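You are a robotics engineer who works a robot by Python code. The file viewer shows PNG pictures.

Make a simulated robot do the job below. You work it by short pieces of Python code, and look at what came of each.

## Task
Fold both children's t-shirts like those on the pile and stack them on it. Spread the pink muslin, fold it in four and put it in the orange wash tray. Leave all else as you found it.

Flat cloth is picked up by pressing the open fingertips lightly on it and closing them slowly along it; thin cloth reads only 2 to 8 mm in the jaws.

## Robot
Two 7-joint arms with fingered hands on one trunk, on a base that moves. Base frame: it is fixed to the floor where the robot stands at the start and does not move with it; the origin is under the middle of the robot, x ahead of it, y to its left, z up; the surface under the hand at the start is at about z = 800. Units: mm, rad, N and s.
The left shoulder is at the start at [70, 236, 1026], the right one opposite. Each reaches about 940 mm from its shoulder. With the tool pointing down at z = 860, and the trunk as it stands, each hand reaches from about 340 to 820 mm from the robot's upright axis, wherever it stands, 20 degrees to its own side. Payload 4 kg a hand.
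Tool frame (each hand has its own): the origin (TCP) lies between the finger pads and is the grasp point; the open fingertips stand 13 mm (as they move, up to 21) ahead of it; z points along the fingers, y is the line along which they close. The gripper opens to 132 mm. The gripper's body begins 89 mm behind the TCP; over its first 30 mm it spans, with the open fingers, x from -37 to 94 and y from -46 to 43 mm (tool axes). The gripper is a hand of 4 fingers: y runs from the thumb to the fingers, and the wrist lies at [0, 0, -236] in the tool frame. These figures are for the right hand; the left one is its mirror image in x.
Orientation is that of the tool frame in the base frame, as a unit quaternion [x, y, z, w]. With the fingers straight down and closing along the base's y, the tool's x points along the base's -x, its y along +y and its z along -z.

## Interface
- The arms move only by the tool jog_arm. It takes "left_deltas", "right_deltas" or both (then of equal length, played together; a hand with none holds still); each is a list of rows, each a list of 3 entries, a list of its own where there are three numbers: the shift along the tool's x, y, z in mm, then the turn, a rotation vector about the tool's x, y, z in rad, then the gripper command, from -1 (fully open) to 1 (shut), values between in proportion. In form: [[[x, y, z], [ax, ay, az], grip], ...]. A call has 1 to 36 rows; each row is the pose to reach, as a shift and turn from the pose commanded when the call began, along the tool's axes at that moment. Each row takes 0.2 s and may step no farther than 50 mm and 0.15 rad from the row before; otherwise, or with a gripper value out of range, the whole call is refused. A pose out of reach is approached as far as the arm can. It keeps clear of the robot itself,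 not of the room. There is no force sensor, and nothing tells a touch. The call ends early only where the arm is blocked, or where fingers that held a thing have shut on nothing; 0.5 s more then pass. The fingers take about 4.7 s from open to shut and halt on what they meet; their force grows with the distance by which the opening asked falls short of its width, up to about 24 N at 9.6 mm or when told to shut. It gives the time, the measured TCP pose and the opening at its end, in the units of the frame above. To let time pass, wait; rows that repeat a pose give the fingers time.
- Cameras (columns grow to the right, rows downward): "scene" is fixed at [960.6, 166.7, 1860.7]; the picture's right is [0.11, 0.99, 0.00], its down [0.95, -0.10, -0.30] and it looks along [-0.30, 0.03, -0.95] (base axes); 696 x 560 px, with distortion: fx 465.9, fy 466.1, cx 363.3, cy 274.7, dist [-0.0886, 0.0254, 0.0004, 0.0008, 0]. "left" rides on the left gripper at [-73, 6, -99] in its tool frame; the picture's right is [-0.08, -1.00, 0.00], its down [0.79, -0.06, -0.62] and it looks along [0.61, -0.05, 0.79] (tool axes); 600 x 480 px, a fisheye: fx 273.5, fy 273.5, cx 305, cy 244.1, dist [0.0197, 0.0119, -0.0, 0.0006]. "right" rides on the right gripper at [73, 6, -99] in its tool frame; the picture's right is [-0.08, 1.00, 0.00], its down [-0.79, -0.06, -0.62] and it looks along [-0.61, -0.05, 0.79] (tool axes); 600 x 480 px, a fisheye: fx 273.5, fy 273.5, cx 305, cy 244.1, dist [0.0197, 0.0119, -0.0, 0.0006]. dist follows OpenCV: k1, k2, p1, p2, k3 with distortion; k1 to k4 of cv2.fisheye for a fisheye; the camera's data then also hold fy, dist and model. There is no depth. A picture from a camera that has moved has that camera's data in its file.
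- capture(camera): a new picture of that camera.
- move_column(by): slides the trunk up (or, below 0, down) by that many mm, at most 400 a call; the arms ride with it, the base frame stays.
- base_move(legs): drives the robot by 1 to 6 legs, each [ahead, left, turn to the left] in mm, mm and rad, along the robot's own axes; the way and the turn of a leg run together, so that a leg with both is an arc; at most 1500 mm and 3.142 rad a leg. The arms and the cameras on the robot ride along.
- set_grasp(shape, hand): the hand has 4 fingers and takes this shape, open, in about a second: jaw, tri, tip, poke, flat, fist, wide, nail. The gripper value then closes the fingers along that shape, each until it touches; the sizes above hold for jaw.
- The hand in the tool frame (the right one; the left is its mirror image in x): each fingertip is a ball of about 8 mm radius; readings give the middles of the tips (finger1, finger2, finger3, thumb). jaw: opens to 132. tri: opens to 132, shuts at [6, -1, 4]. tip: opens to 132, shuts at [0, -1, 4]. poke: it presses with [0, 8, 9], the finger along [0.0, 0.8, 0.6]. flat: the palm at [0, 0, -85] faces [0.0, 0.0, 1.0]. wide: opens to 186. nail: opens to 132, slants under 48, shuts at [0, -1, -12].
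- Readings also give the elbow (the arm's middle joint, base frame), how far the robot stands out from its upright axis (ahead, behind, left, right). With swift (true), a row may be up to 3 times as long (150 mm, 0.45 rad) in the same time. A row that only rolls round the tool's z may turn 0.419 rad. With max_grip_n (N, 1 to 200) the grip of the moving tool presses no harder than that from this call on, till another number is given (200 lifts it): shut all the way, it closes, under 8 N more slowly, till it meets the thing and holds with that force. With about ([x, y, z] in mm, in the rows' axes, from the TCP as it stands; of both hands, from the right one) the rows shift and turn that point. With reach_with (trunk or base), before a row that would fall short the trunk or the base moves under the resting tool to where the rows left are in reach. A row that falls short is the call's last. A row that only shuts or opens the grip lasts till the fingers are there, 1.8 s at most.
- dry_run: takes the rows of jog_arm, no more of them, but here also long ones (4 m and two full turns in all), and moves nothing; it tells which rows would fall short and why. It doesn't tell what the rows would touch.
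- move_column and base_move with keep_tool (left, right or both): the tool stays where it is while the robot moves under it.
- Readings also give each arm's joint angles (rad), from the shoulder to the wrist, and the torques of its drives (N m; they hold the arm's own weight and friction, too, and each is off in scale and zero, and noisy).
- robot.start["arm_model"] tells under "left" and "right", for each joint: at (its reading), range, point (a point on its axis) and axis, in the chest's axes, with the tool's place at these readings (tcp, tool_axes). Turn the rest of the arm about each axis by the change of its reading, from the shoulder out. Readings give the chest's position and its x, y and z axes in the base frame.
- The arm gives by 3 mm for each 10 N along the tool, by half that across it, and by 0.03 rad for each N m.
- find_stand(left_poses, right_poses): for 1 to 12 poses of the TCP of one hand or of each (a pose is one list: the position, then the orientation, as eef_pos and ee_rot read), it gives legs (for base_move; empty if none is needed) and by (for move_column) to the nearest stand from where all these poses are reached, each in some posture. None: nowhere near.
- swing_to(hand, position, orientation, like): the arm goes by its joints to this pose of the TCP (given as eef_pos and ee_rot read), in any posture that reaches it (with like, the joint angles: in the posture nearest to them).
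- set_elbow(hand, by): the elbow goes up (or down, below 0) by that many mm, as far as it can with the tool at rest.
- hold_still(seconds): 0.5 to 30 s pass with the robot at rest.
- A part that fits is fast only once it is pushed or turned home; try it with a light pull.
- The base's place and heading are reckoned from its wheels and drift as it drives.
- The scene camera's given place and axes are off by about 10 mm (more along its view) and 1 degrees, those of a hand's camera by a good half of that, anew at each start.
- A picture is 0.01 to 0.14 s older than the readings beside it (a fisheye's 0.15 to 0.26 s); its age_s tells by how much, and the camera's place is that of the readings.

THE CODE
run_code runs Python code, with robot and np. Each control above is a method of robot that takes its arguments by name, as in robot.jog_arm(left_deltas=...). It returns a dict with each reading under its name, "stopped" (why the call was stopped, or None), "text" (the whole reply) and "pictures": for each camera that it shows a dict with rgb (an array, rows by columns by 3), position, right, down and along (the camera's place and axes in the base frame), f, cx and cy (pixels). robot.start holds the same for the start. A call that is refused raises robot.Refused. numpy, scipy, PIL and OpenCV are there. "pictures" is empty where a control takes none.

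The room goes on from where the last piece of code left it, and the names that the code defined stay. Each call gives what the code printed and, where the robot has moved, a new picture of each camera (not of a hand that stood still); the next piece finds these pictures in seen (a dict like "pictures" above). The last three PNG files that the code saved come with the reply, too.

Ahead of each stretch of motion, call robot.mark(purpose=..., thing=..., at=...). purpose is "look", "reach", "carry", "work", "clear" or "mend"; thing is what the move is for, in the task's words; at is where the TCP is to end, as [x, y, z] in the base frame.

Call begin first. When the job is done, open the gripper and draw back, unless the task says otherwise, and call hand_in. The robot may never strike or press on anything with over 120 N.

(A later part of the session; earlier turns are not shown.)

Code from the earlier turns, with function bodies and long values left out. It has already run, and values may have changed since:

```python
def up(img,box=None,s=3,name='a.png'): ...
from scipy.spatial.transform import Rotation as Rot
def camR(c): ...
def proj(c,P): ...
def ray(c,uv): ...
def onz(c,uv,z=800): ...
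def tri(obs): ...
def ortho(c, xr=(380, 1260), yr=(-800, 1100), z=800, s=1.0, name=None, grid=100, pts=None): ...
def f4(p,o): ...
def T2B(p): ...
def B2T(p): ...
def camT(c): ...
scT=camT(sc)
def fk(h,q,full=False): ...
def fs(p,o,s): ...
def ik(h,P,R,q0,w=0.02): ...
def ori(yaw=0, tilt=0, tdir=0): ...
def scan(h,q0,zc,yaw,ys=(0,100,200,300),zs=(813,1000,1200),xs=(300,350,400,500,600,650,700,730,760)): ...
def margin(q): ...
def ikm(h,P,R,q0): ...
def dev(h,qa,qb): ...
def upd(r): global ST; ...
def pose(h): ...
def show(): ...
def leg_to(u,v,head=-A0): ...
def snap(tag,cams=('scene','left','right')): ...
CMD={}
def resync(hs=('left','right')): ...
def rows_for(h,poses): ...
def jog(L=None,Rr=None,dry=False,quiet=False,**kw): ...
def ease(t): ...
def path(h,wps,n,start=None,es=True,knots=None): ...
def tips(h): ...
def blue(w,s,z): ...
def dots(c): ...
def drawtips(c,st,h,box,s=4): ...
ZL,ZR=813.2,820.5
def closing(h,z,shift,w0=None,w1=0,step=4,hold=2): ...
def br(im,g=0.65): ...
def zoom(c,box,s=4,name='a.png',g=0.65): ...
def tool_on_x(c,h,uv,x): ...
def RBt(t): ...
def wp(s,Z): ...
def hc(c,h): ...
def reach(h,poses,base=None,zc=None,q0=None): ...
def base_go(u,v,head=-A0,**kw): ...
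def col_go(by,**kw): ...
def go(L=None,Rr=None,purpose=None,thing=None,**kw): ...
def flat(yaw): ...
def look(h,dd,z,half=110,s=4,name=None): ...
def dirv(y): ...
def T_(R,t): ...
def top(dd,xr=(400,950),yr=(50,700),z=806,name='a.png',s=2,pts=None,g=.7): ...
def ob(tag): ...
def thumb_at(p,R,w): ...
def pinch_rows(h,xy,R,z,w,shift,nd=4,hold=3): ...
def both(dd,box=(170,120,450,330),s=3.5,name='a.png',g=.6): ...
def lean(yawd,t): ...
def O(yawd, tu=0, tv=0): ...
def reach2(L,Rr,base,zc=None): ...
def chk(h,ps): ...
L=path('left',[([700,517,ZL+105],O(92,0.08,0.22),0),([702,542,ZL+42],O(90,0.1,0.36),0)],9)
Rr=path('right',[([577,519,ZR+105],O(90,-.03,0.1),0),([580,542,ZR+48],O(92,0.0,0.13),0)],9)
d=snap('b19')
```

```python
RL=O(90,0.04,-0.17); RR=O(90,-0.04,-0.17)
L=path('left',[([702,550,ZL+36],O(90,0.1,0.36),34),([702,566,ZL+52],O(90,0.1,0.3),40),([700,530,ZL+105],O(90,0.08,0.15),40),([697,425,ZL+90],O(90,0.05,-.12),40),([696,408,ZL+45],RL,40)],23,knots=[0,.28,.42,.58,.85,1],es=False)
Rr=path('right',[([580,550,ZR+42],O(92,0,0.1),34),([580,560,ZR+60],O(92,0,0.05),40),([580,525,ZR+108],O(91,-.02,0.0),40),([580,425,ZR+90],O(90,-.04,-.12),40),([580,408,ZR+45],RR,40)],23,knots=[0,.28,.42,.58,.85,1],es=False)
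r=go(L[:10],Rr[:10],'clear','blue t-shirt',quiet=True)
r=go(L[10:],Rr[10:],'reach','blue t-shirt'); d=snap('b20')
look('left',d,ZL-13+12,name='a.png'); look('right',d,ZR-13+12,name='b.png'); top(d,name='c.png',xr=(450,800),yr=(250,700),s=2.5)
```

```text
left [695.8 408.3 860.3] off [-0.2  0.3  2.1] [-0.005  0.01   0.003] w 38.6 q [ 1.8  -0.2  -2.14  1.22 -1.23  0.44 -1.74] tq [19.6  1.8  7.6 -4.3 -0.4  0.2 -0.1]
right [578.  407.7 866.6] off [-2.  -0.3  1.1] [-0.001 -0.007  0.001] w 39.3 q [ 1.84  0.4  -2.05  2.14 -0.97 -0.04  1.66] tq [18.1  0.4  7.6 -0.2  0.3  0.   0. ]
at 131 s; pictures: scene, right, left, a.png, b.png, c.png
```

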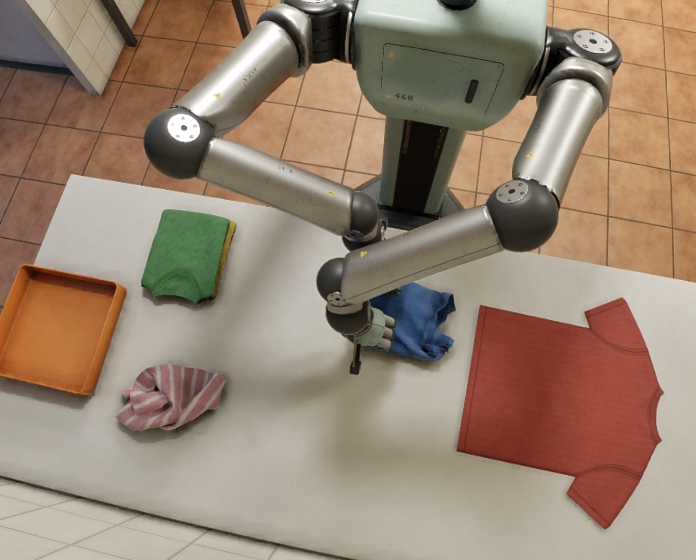

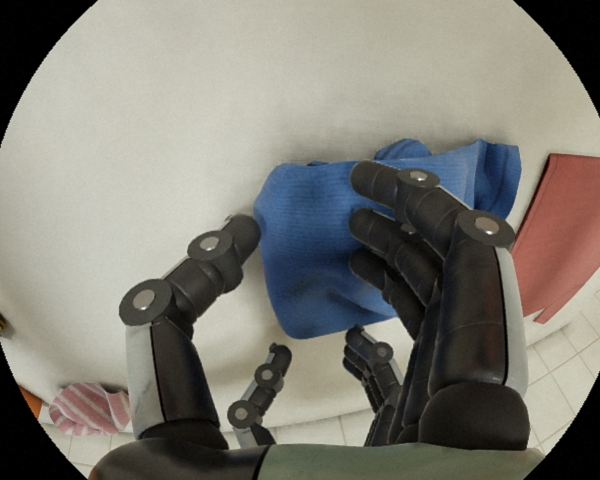

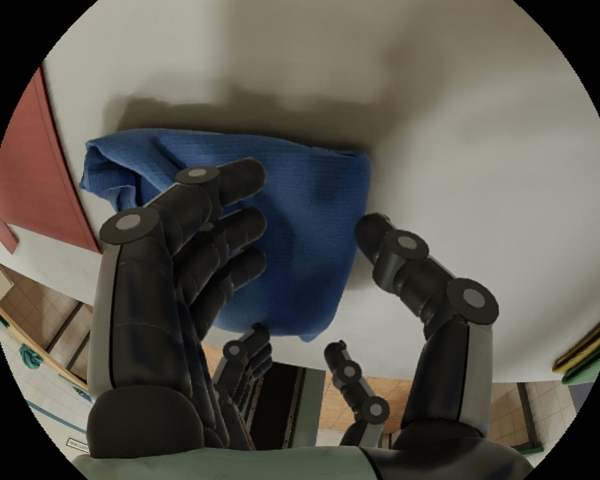

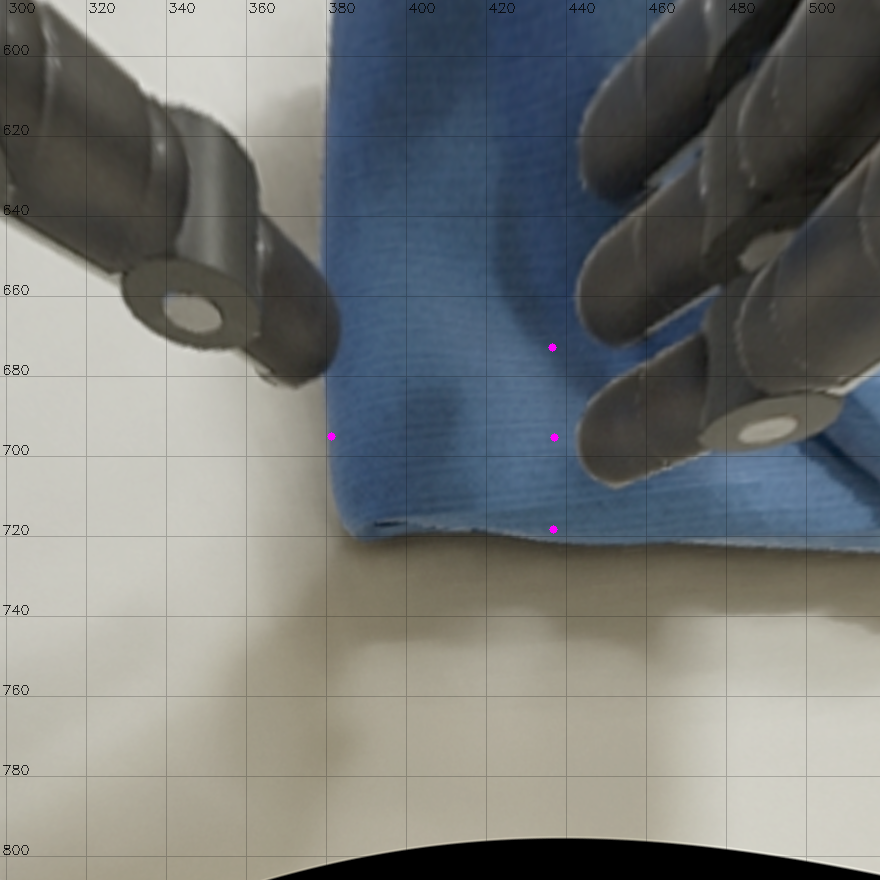

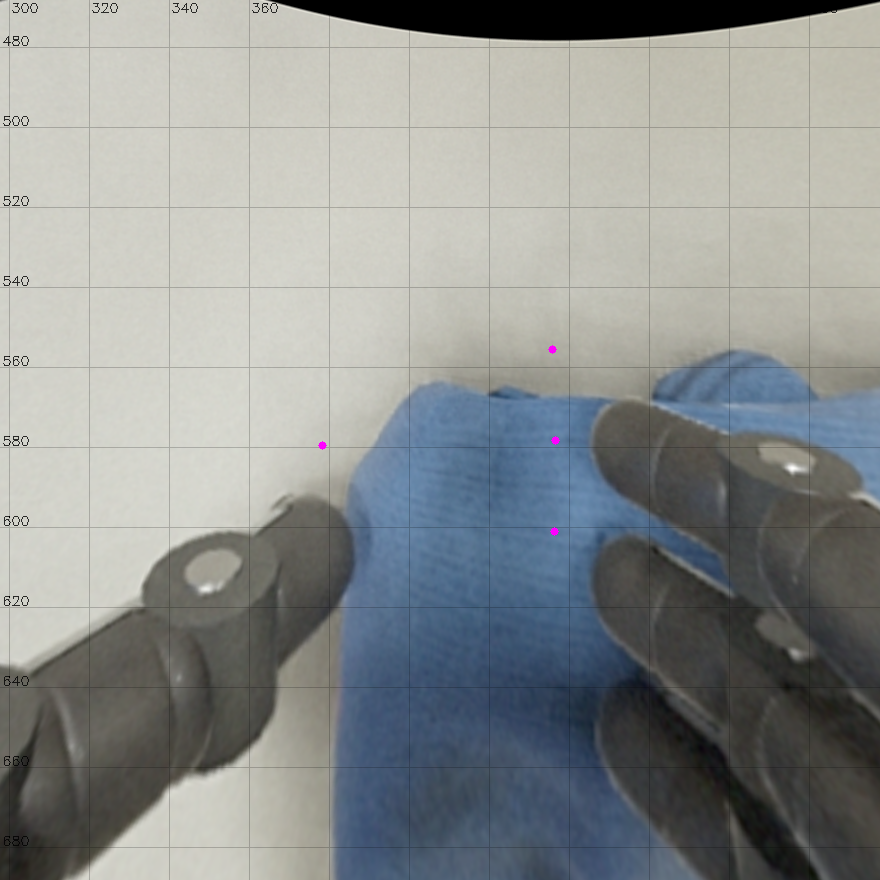

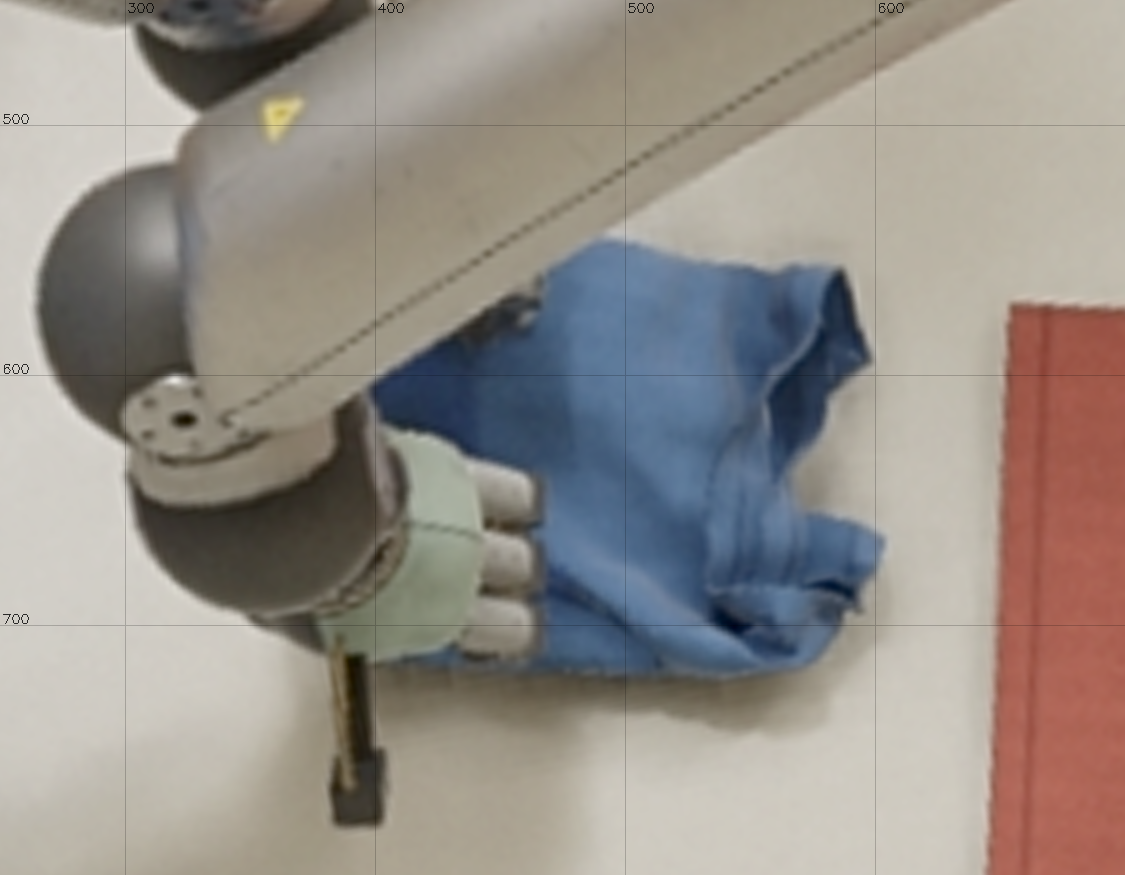

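```python
r=go(path('left',[([697,402,ZL-1.2],RL,40)],6),path('right',[([585,406,ZR-0.4],RR,40)],6)); print(tips('left'),tips('right')); d=snap('b21'); both(d)
```

```text
left [696.3 400.9 816.7] off [-0.7 -1.1  4.7] [-0.007  0.01   0.001] w 38.9 q [ 1.68 -0.23 -2.15  1.11 -1.24  0.37 -1.79] tq [18.2  1.6  6.2 -3.9  0.  -0.2 -0.1]
right [582.4 406.3 824.7] off [-2.6  0.3  4.6] [ 0.008 -0.013  0.001] w 39.6 q [ 1.76  0.39 -2.11  2.07 -0.9  -0.12  1.59] tq [15.   0.1  4.3  0.3 -0.2  0.2  0. ]
[[-22.7  27.7   5. ]
 [  0.5  28.1   5.3]
 [ 22.9  27.8   4.6]
 [  0.5 -28.3   4.1]] [[ 22.7  27.7   4.9]
 [  0.   28.4   4.6]
 [-23.5  29.3   4.7]
 [ -0.9 -30.5   3.9]]
at 133 s; pictures: scene, right, left, a.png
```

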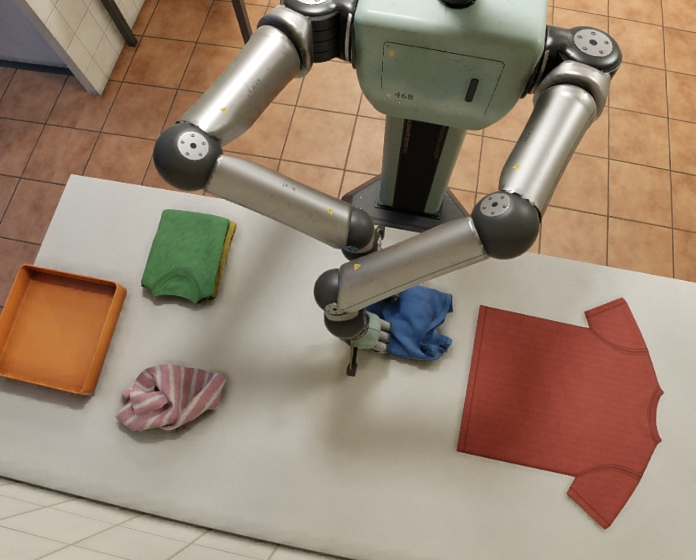

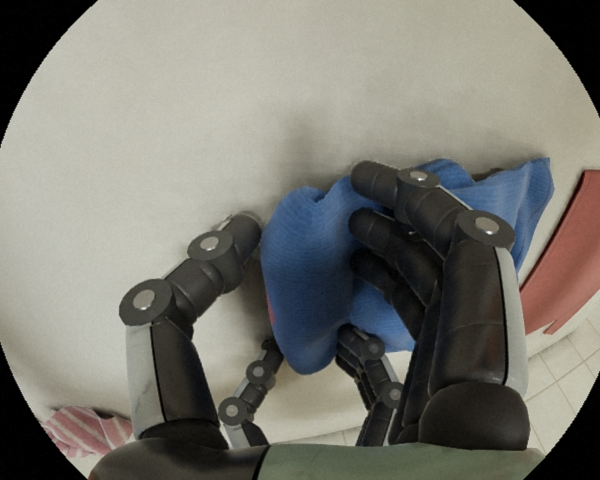

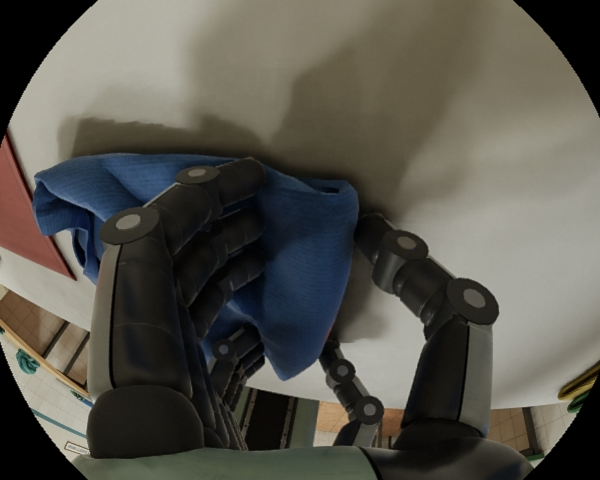

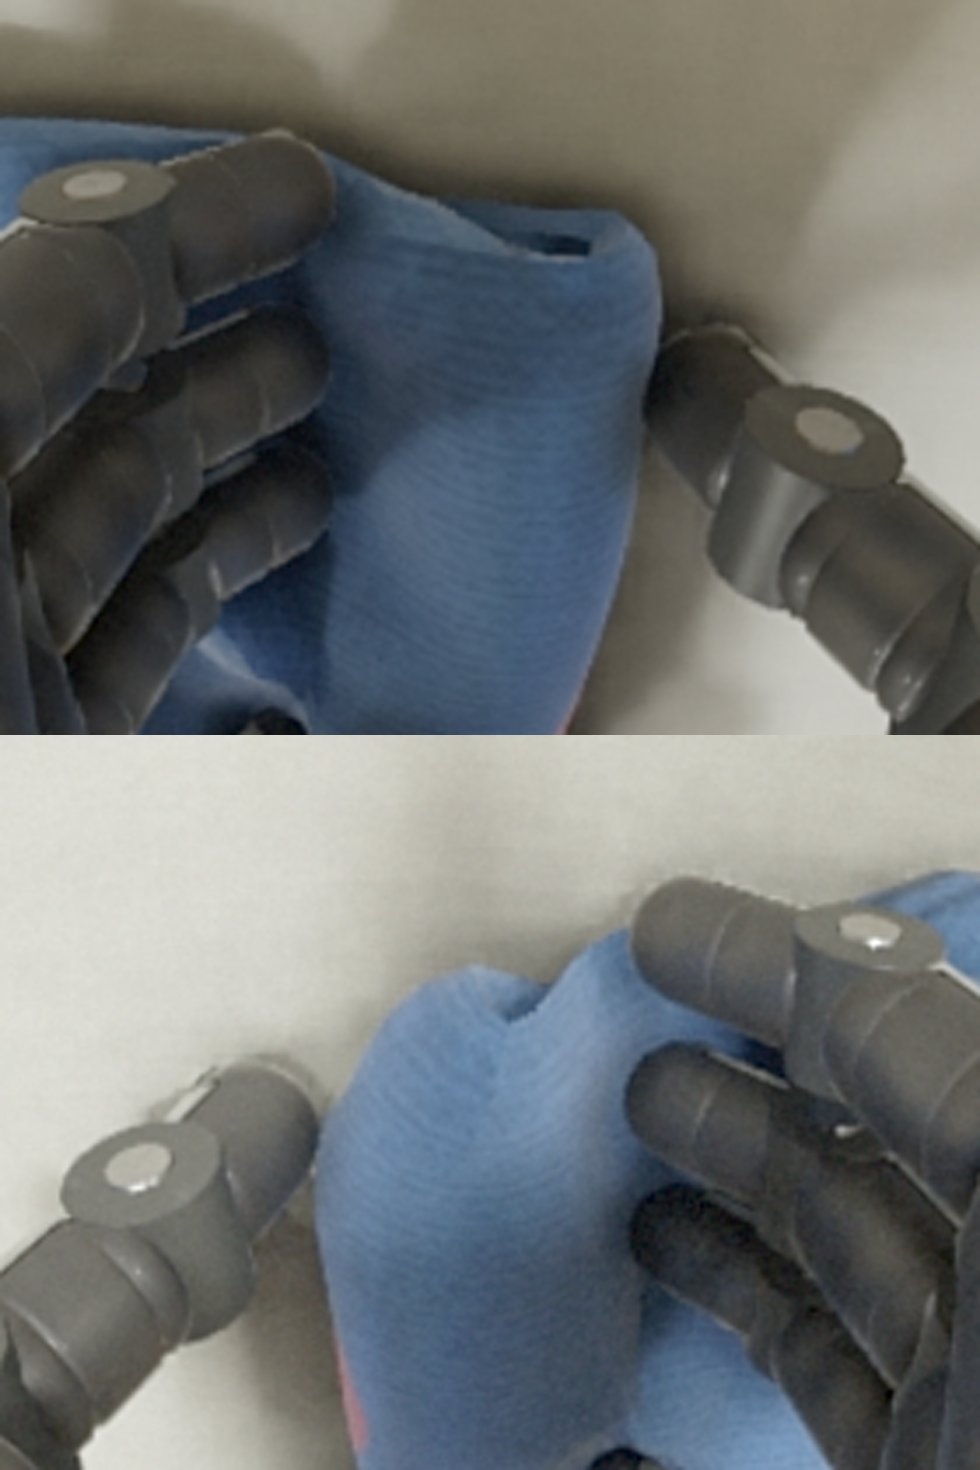

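```python
r=go(closing('left',ZL-0.6,np.array([0,12.]),hold=3),closing('right',ZR+0.8,np.array([0,12.]),hold=3)); print(tips('left'),tips('right')); d=snap('b22'); both(d)
```

```text
left [696.4 412.4 816.7] off [-0.6 -1.6  4.1] [-0.005  0.01   0.003] w 12.5 q [ 1.68 -0.2  -2.14  1.15 -1.23  0.35 -1.78] tq [18.1  1.6  6.2 -3.5 -0.3 -0.  -0.1]
right [583.2 418.  826.5] off [-1.8 -0.   5.2] [ 0.005 -0.012  0.001] w 10.2 q [ 1.75  0.36 -2.09  2.06 -0.92 -0.12  1.61] tq [14.5 -0.2  3.9  0.3 -0.6  0.3  0. ]
[[-22.8  10.8   3.4]
 [  0.4  14.3   5.4]
 [ 23.2  11.1   4.2]
 [  0.  -10.4   1.3]] [[ 23.1   6.9   2.9]
 [  0.3  13.9   5.3]
 [-22.5  13.3   3.8]
 [ -0.2  -6.4   0.4]]
at 136 s; pictures: scene, right, left, a.png
```

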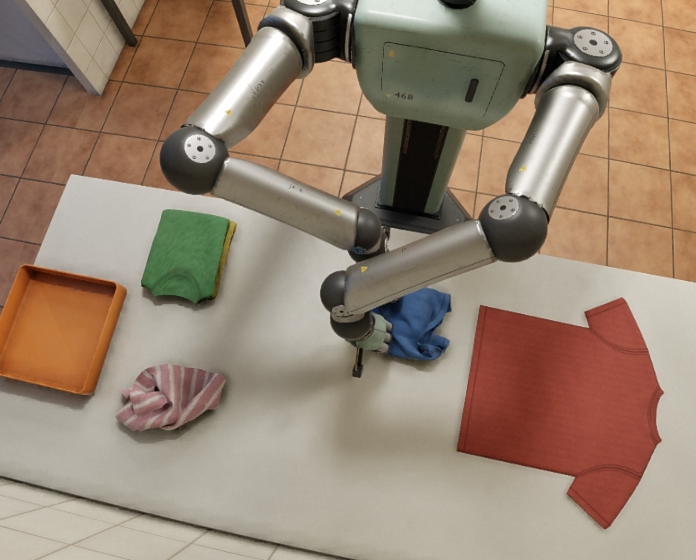

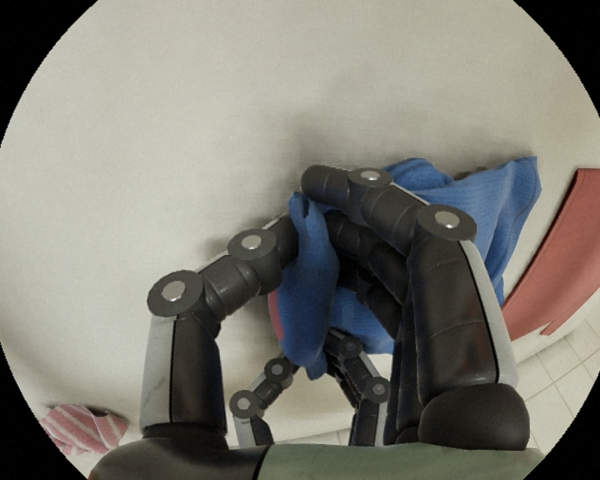

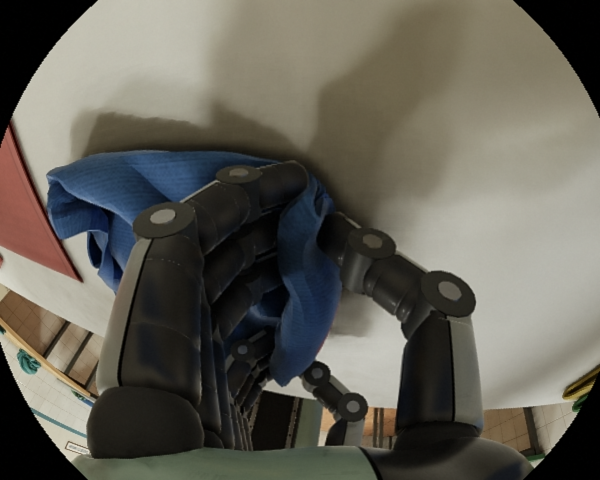

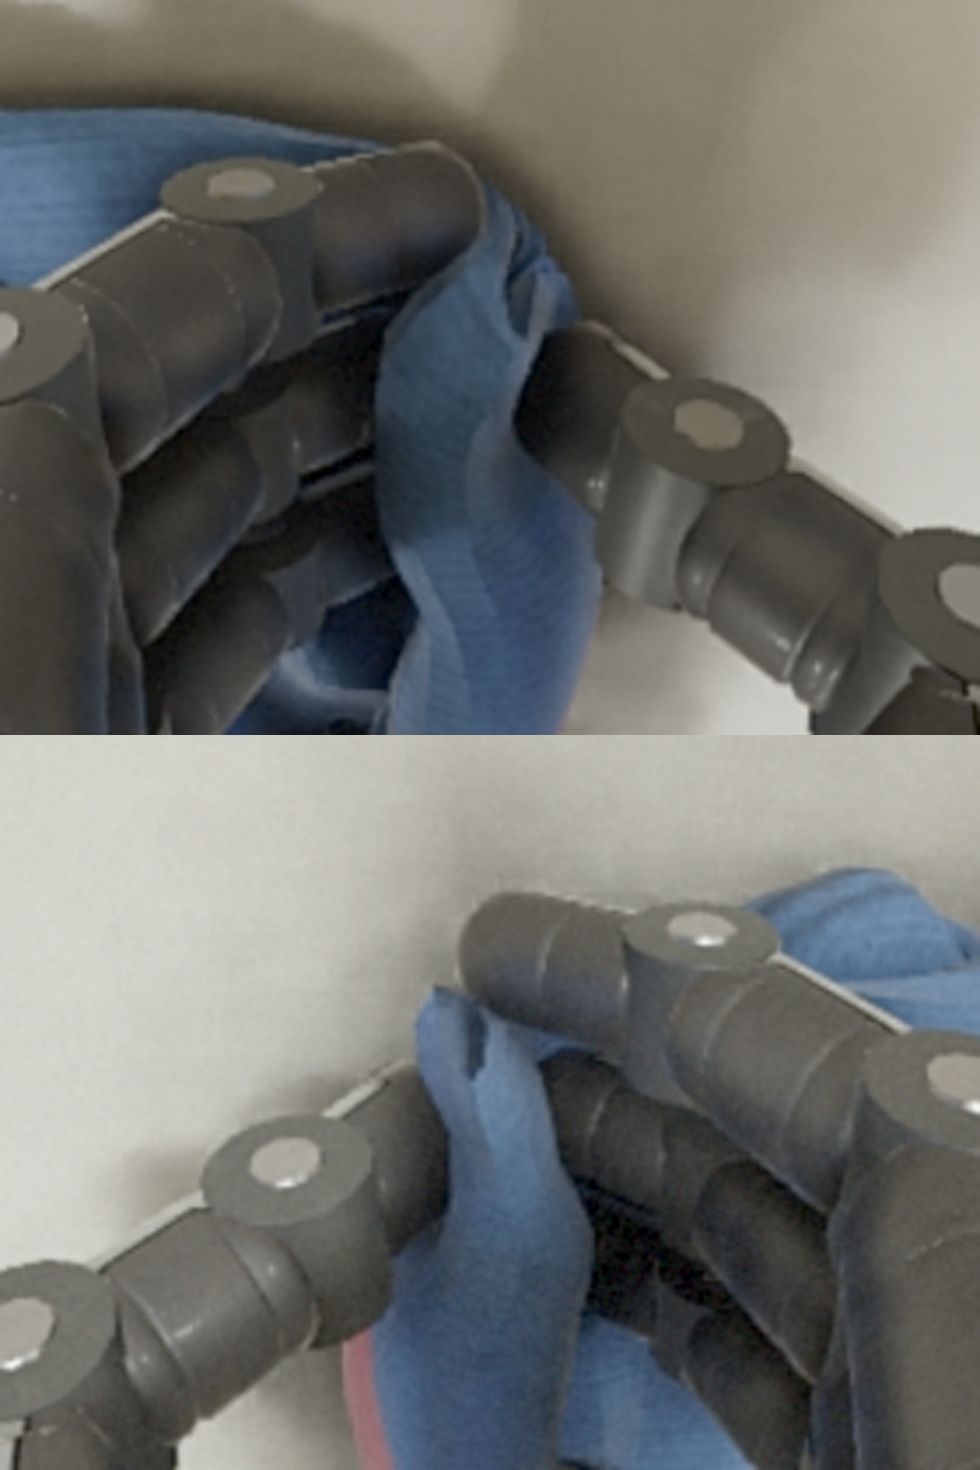

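```python
print('wall foot',onz(scT,[(100,95),(70,72),(0,65)],0).round(0))
c0=(CMD['left'][0]+CMD['right'][0])/2; h0=(CMD['left'][0]-CMD['right'][0])/2; print(c0,h0)
def pair(c,ang,half,dz,lean_=0,out=0.04):
    # hands either side of c; ang: direction from the right hand to the left hand; lean_: wrists toward the fingers' side
    e=np.array([np.cos(ang),np.sin(ang),0]); f=np.array([-np.sin(ang),np.cos(ang),0]); res=[]
    for sg in(1,-1):
        ln=f*lean_+e*sg*out; R=Rot.from_rotvec([-ln[1],ln[0],0]).as_matrix()@ori(ang+np.pi/2)
        res.append((np.array(c,float)+sg*e*half+[0,0,sg*dz],R,0))
    return res
DZ=(ZL-ZR)/2; ZM=(ZL+ZR)/2
W=[pair([640,420,ZM+90],0,56,DZ,-0.12),pair([640,425,ZM+205],0.1,56,DZ,-0.05),pair([640,435,ZM+280],0.75,58,DZ,0),pair([650,445,ZM+295],np.pi/2,61,DZ,0)]
W=W[:2]+[pair([640,430,ZM+255],0.4,57,DZ,0),W[2],pair([645,440,ZM+292],1.15,60,DZ,0),W[3]]
kn=[0,.2,.42,.56,.7,.85,1]
L=path('left',[w[0] for w in W],28,knots=kn); Rr=path('right',[w[1] for w in W],28,knots=kn); print(chk('left',L),chk('right',Rr))
r=go(L,Rr,'carry','blue t-shirt'); d=snap('b23'); zoom(d['scene'],(300,230,520,400),5,'a.png')
```

```text
wall foot [[ -386. -1134.     0.]
 [ -500. -1351.     0.]
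 [ -490. -1759.     0.]]
[641.   416.   816.95] [56.   -2.   -4.35]
(np.float64(24.6), 0.115) (np.float64(24.5), 0.115)
left [ 651.6  507.4 1111.2] off [1.6 1.4 3. ] [-0.004  0.008  0.01 ] w 8.2 q [ 2.37  0.33 -2.    1.81 -1.21  0.7  -0.09] tq [16.   0.7  7.3 -6.  -0.5  0.2 -0.1]
right [ 646.8  382.9 1117.3] off [-3.2 -1.1  1.8] [ 0.001 -0.008 -0.003] w 5.0 q [ 2.41  0.33 -2.02  1.83 -1.17  0.72 -0.09] tq [17.   1.6  6.  -4.7 -0.4  0.   0. ]
at 146 s; pictures: scene, right, left, a.png
```

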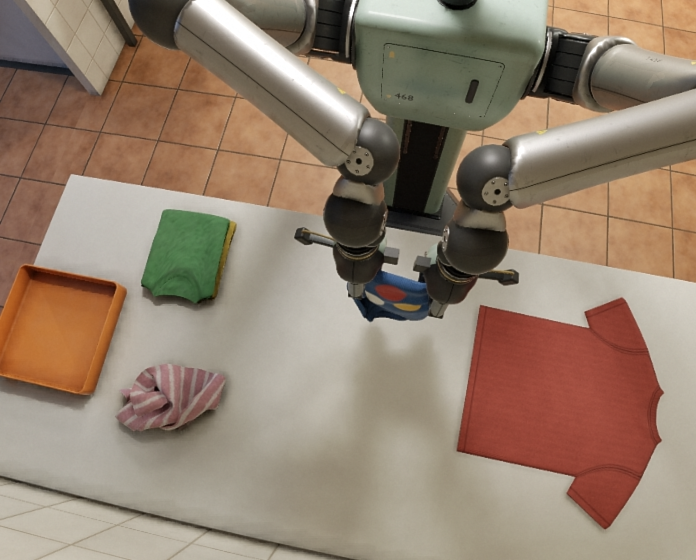

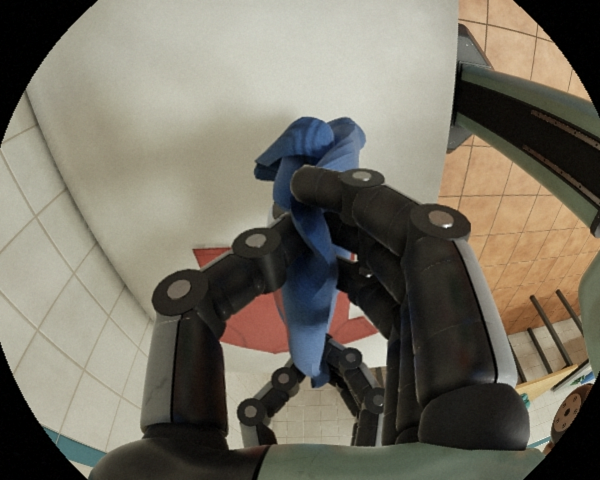

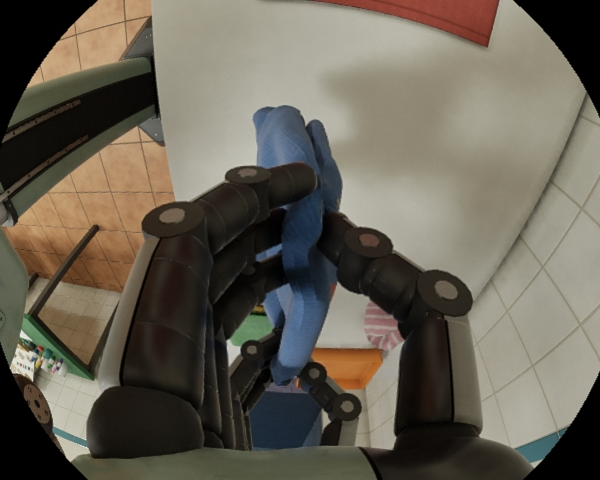

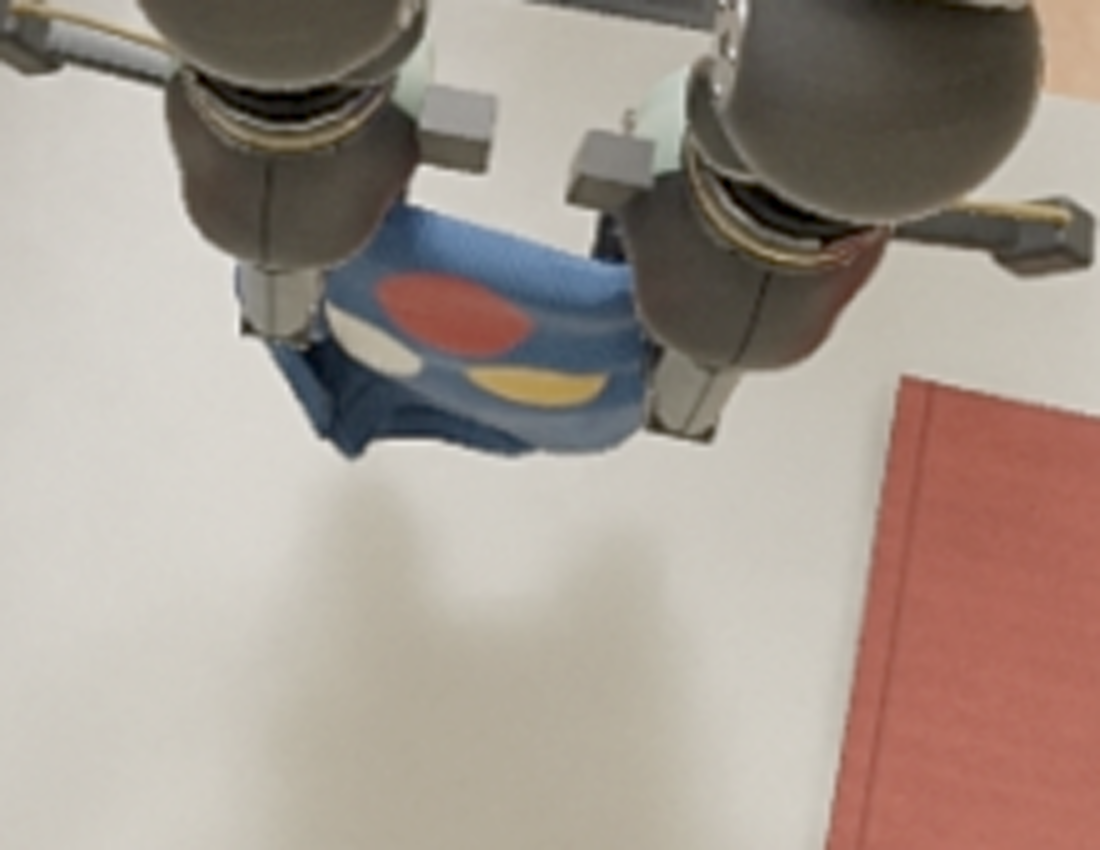

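```python
d=snap('b23b'); show()
both(d,box=(220,90,400,270),s=4.5,name='a.png')
print('dog-ear tip',tri([(hc(d['right'],'right'),(256,165)),(camT(d['scene']),(370.5,321))]))
for h,uvs in(('right',[(256,165),(303,117),(345,117),(365,140)]),('left',[(255,115),(275,106),(318,119)])):
    for x in(10,25,40): print(h,x,tool_on_x(d[h],h,uvs,x if h=='right' else -x).tolist())
```

```text
left T [ 651.6  507.4 1111.2] w 8.2 q [ 2.37  0.33 -2.    1.81 -1.21  0.7  -0.09] z [-0.008 -0.044 -0.999] y [-1.    -0.01   0.008]
right T [ 646.8  382.9 1117.3] w 5.0 q [ 2.41  0.33 -2.02  1.83 -1.17  0.72 -0.09] z [ 0.008  0.041 -0.999] y [-1.     0.003 -0.008]
base [284.7, 384.4, -0.298] chest [289.8, 383.2, 1222.7] t 145.7
dog-ear tip (array([693.3341357 , 410.72860953, 976.40061672]), [3.6, 3.6])
right 10 [[10.0, -31.5, 67.3], [10.0, -2.3, 208.2], [10.0, 42.5, 195.5], [10.0, 46.6, 106.6]]
right 25 [[25.0, -22.5, 27.1], [25.0, -0.4, 134.0], [25.0, 33.6, 124.4], [25.0, 36.7, 57.0]]
right 40 [[40.0, -13.6, -13.0], [40.0, 1.5, 59.8], [40.0, 24.7, 53.2], [40.0, 26.8, 7.3]]
left 10 [[-10.0, 55.7, 211.8], [-10.0, 39.6, 277.7], [-10.0, -14.5, 208.5]]
left 25 [[-25.0, 43.9, 138.5], [-25.0, 31.6, 188.8], [-25.0, -9.7, 136.0]]
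left 40 [[-40.0, 32.1, 65.2], [-40.0, 23.6, 99.9], [-40.0, -4.9, 63.5]]
at 149 s; pictures: a.png
```

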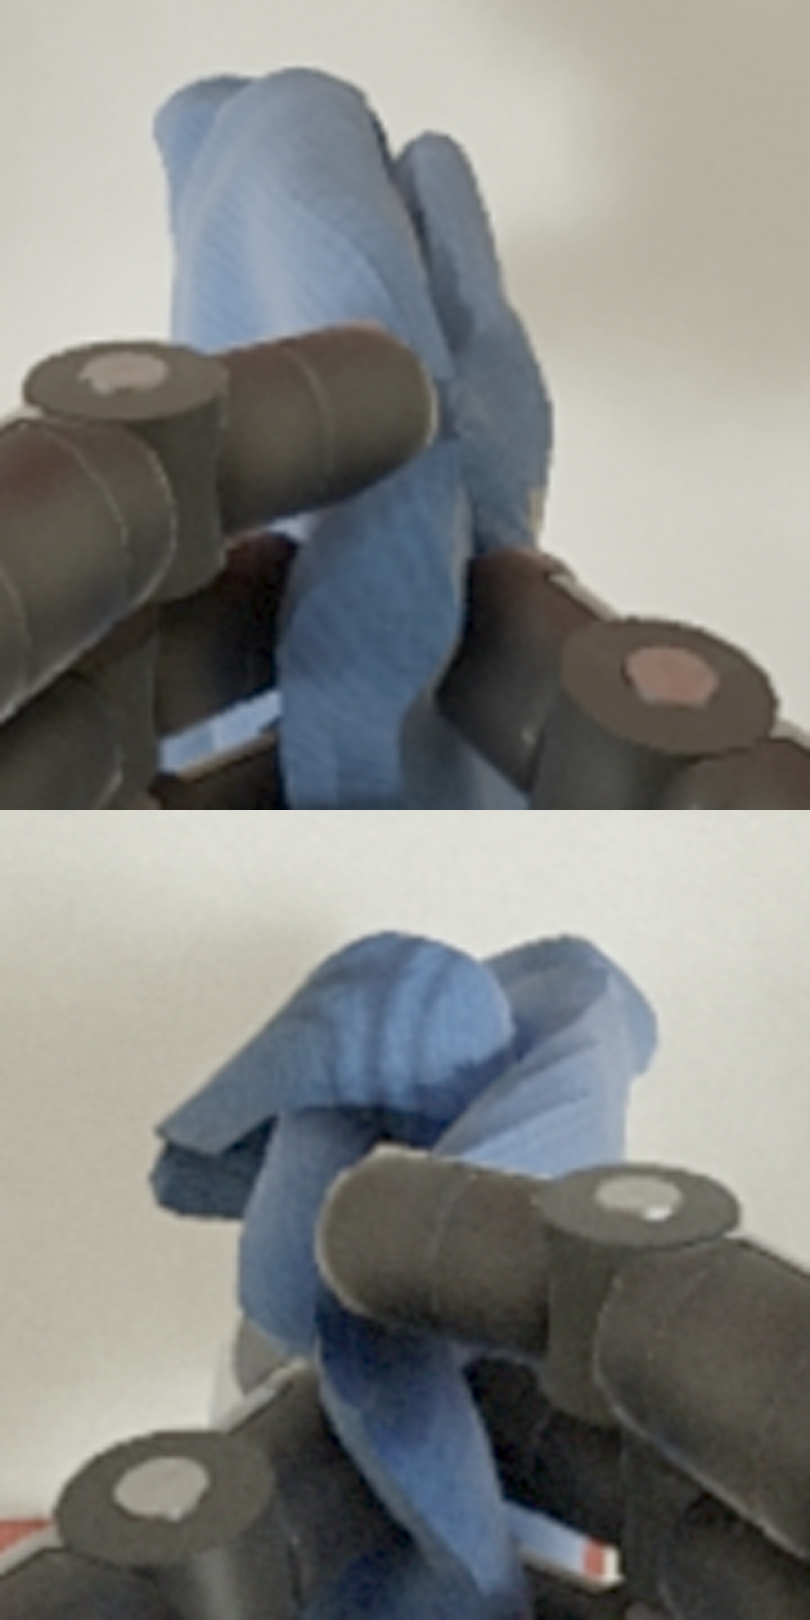

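```python
Wp=[pair([720,-47,1045],np.pi/2,61,DZ,0.2),pair([600,-47,950],np.pi/2,61,DZ,0.55),pair([500,-47,885],np.pi/2,61,DZ,0.8),pair([465,-47,890],np.pi/2,61,DZ,0.65)]
for b in(50,70): print(b); reach2([w[0] for w in Wp],[w[1] for w in Wp],(b,-45))
robot.mark(purpose='carry',thing='blue t-shirt',at=T2B([501,-108,885]).round(0).tolist())
base_go(60,-45); print(CMD['left'][0],CMD['right'][0]); d=snap('b24')
ortho(hc(d['left'],'left'),xr=(400,800),yr=(-250,200),z=835,s=2,name='a.png',grid=50)
ortho(hc(d['right'],'right'),xr=(400,800),yr=(-250,200),z=842,s=2,name='b.png',grid=50)
```

```text
50
 left e0.0 m0.33 j7 -0.4 right e0.0 m0.33 j7 -0.5 gap 114.0
 left e0.0 m0.36 j7 0.1 right e0.0 m0.36 j7 0.1 gap 127.0
 left e0.0 m0.14 j7 1.1 right e0.0 m0.15 j7 1.1 gap 48.0
 left e0.0 m0.10 j7 0.9 right e0.0 m0.08 j7 0.9 gap 70.0
70
 left e0.0 m0.34 j7 -0.4 right e0.0 m0.34 j7 -0.4 gap 120.0
 left e0.0 m0.35 j7 0.2 right e0.0 m0.35 j7 0.2 gap 127.0
 left e0.1 m0.08 j7 1.2 right e0.1 m0.09 j7 1.2 gap 42.0
 left e0.0 m0.06 j7 1.1 right e0.0 m0.04 j7 1.1 gap 63.0
base [ 64.3 -41.1   0. ] -0.006
[ 548.37229215   17.82824846 1107.4       ] [ 549.20682111 -103.8202385  1115.4       ]
at 152 s; pictures: scene, right, left, a.png, b.png
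```

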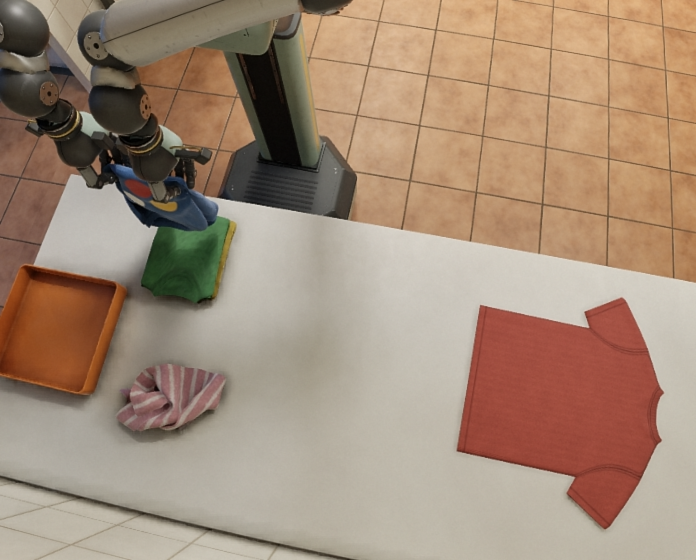

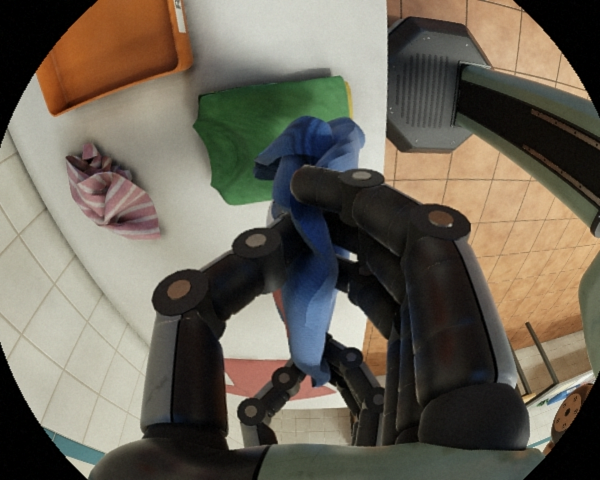

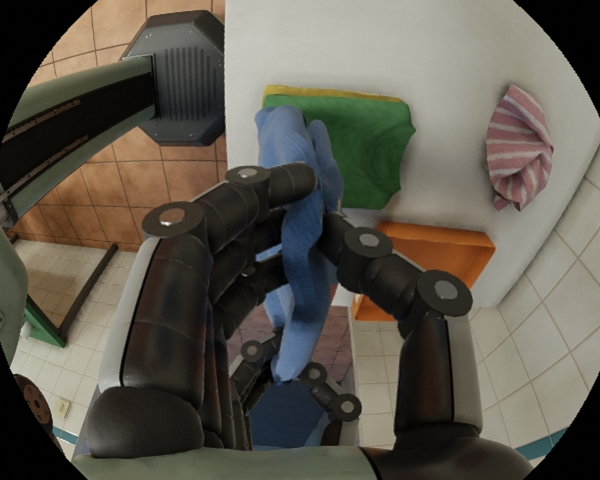

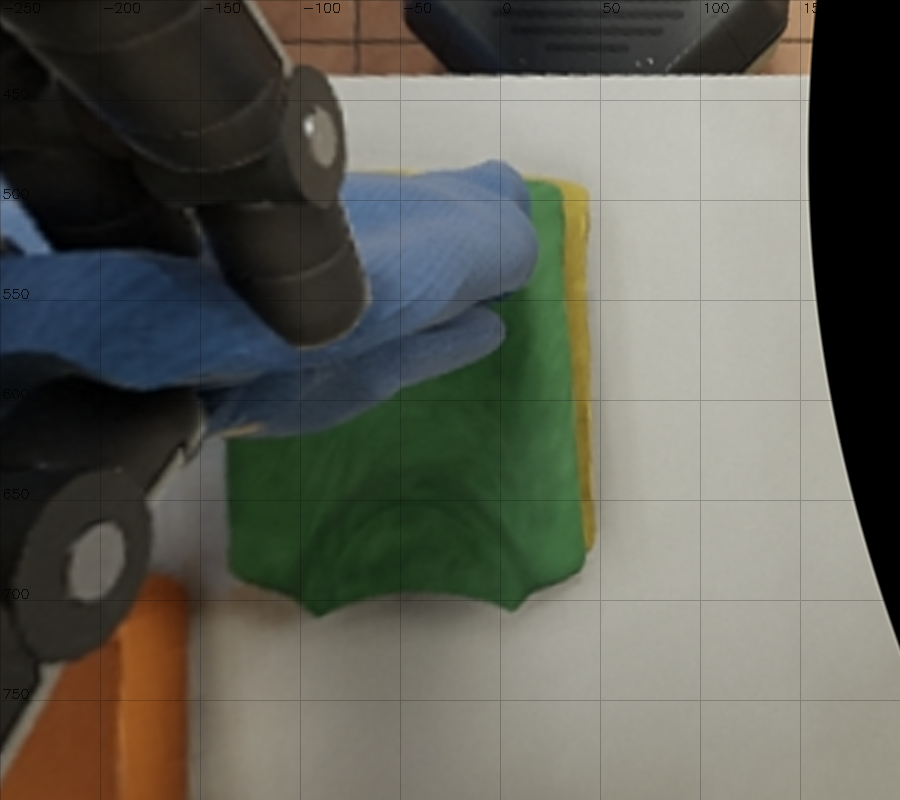

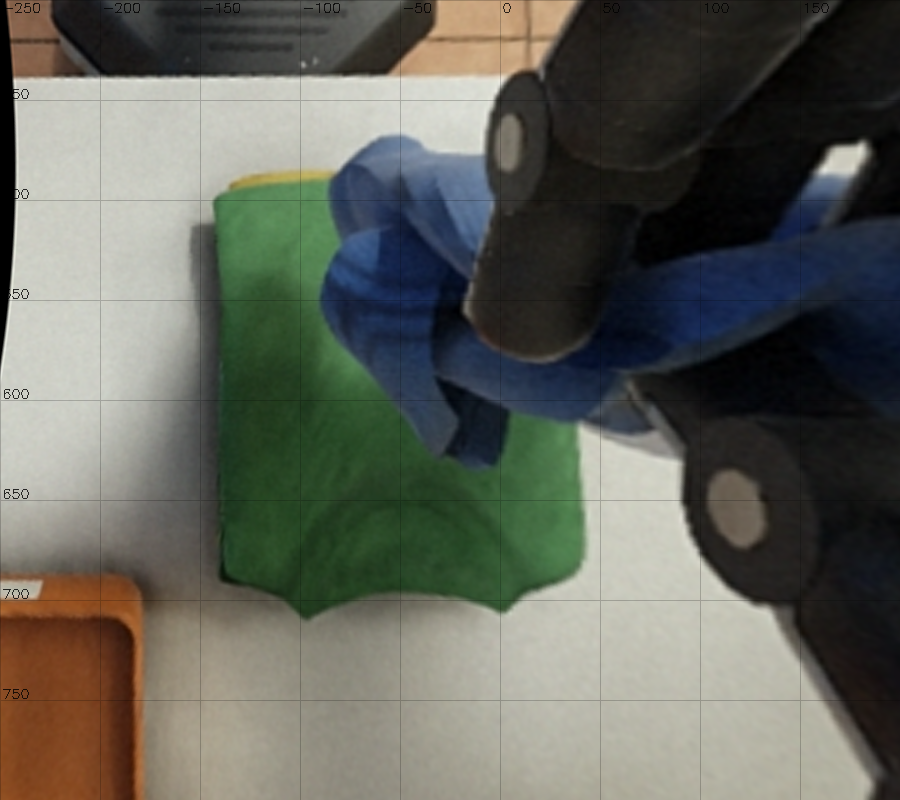

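```python
zoom(d['scene'],(80,140,260,310),7,'a.png',0.6)
sT=camT(d['scene'])
for uv in[(215,205),(200,229),(147,222),(150,227),(122,195)]:
    r_=ray(sT,uv)[0]; o=sT['position']
    print(uv,[ (o+r_*(u-o[0])/r_[0]).round(0).tolist() for u in(505,525,545)])
```

```text
(215, 205) [[505.0, 45.0, 974.0], [525.0, 66.0, 1022.0], [545.0, 87.0, 1070.0]]
(200, 229) [[505.0, -47.0, 806.0], [525.0, -21.0, 863.0], [545.0, 5.0, 920.0]]
(147, 222) [[505.0, -196.0, 791.0], [525.0, -162.0, 849.0], [545.0, -128.0, 907.0]]
(150, 227) [[505.0, -204.0, 755.0], [525.0, -170.0, 815.0], [545.0, -135.0, 875.0]]
(122, 195) [[505.0, -185.0, 945.0], [525.0, -151.0, 994.0], [545.0, -118.0, 1044.0]]
at 152 s; pictures: a.png
```

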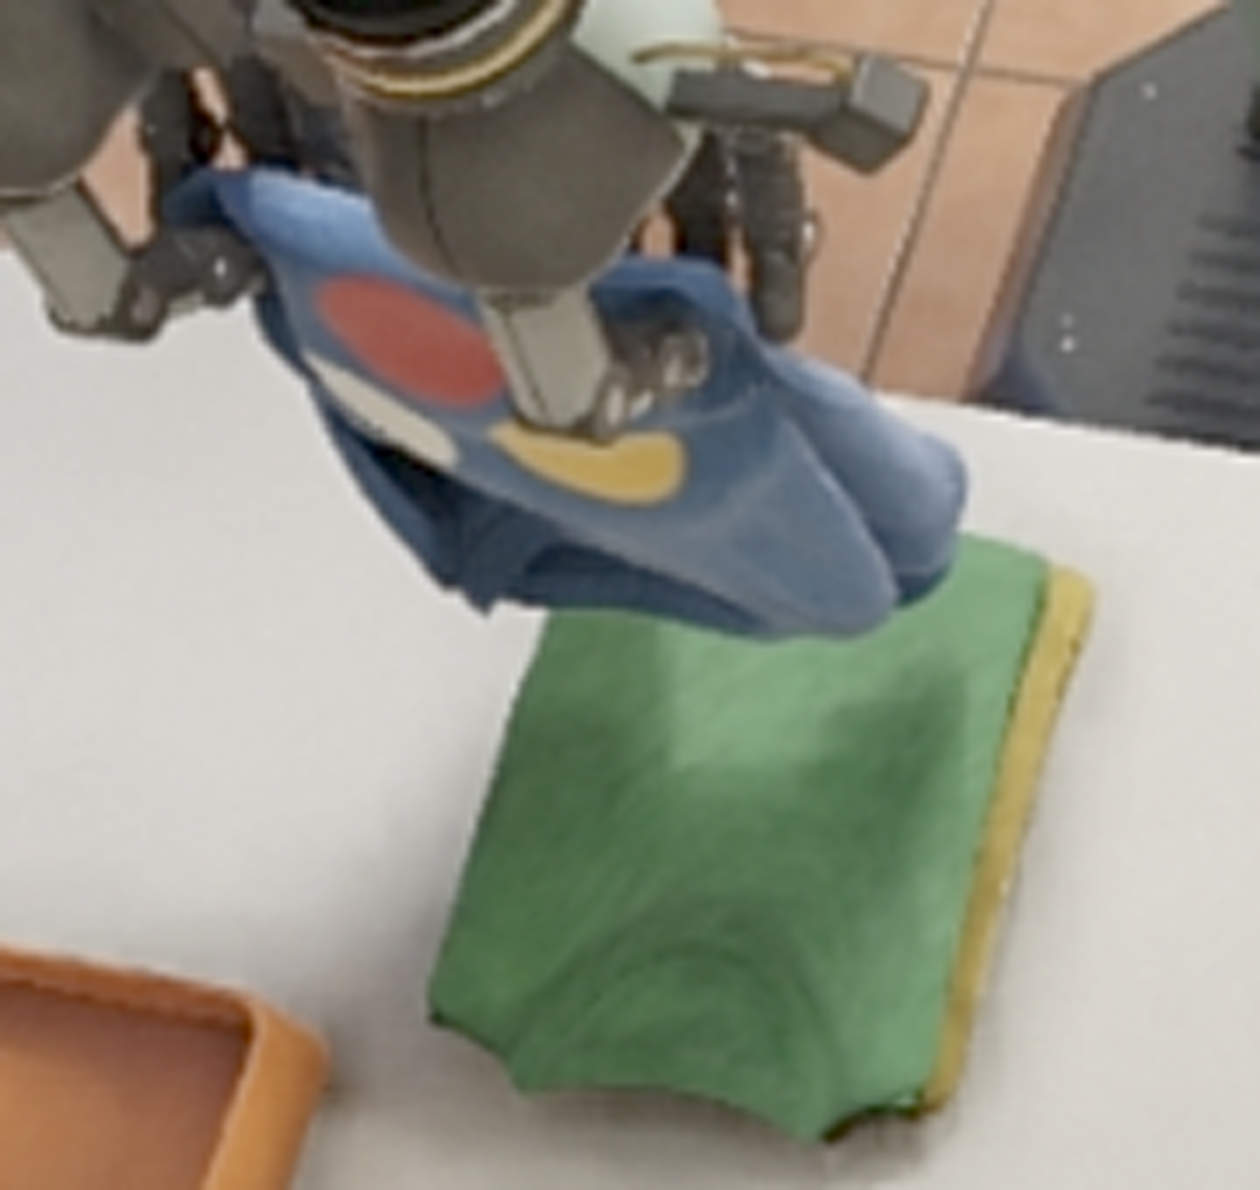

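```python
def pw(u,z,ln,out,v=-47,half=61): return pair([u,v,z],np.pi/2,half,DZ,ln,out)
W=[pw(650,1100,0.15,0.05),pw(722,1055,0.28,0.06),pw(688,1020,0.33,0.07),pw(630,988,0.45,0.09),pw(566,946,0.58,0.12),pw(528,906,0.66,0.15),pw(514,878,0.7,0.16)]
kn=[0,.17,.34,.46,.59,.75,.9,1]
L=path('left',[w[0] for w in W],28,knots=kn); Rr=path('right',[w[1] for w in W],28,knots=kn); print(chk('left',L),chk('right',Rr))
r=go(L,Rr,'carry','blue t-shirt'); d=snap('b25'); top(d,name='c.png',xr=(420,780),yr=(-250,150),s=3,z=860)
```

```text
(np.float64(25.0), 0.044) (np.float64(25.0), 0.044)
left [513.7  11.6 877.8] off [-0.3 -2.4  3.4] [-0.002  0.009  0.008] w 7.6 q [ 1.9   0.1  -2.26  2.37 -1.17 -0.86  0.69] tq [15.5  0.4  5.9 -0.8 -0.9 -0.2 -0. ]
right [ 513.8 -110.4  882.9] off [-0.2 -2.4  1.2] [ 0.001 -0.012 -0.003] w 4.6 q [ 1.88  0.16 -2.26  2.4  -1.19 -0.91  0.65] tq [15.4  1.   4.2  1.2 -0.5 -0.5 -0.1]
at 159 s; pictures: scene, right, left, c.png
```

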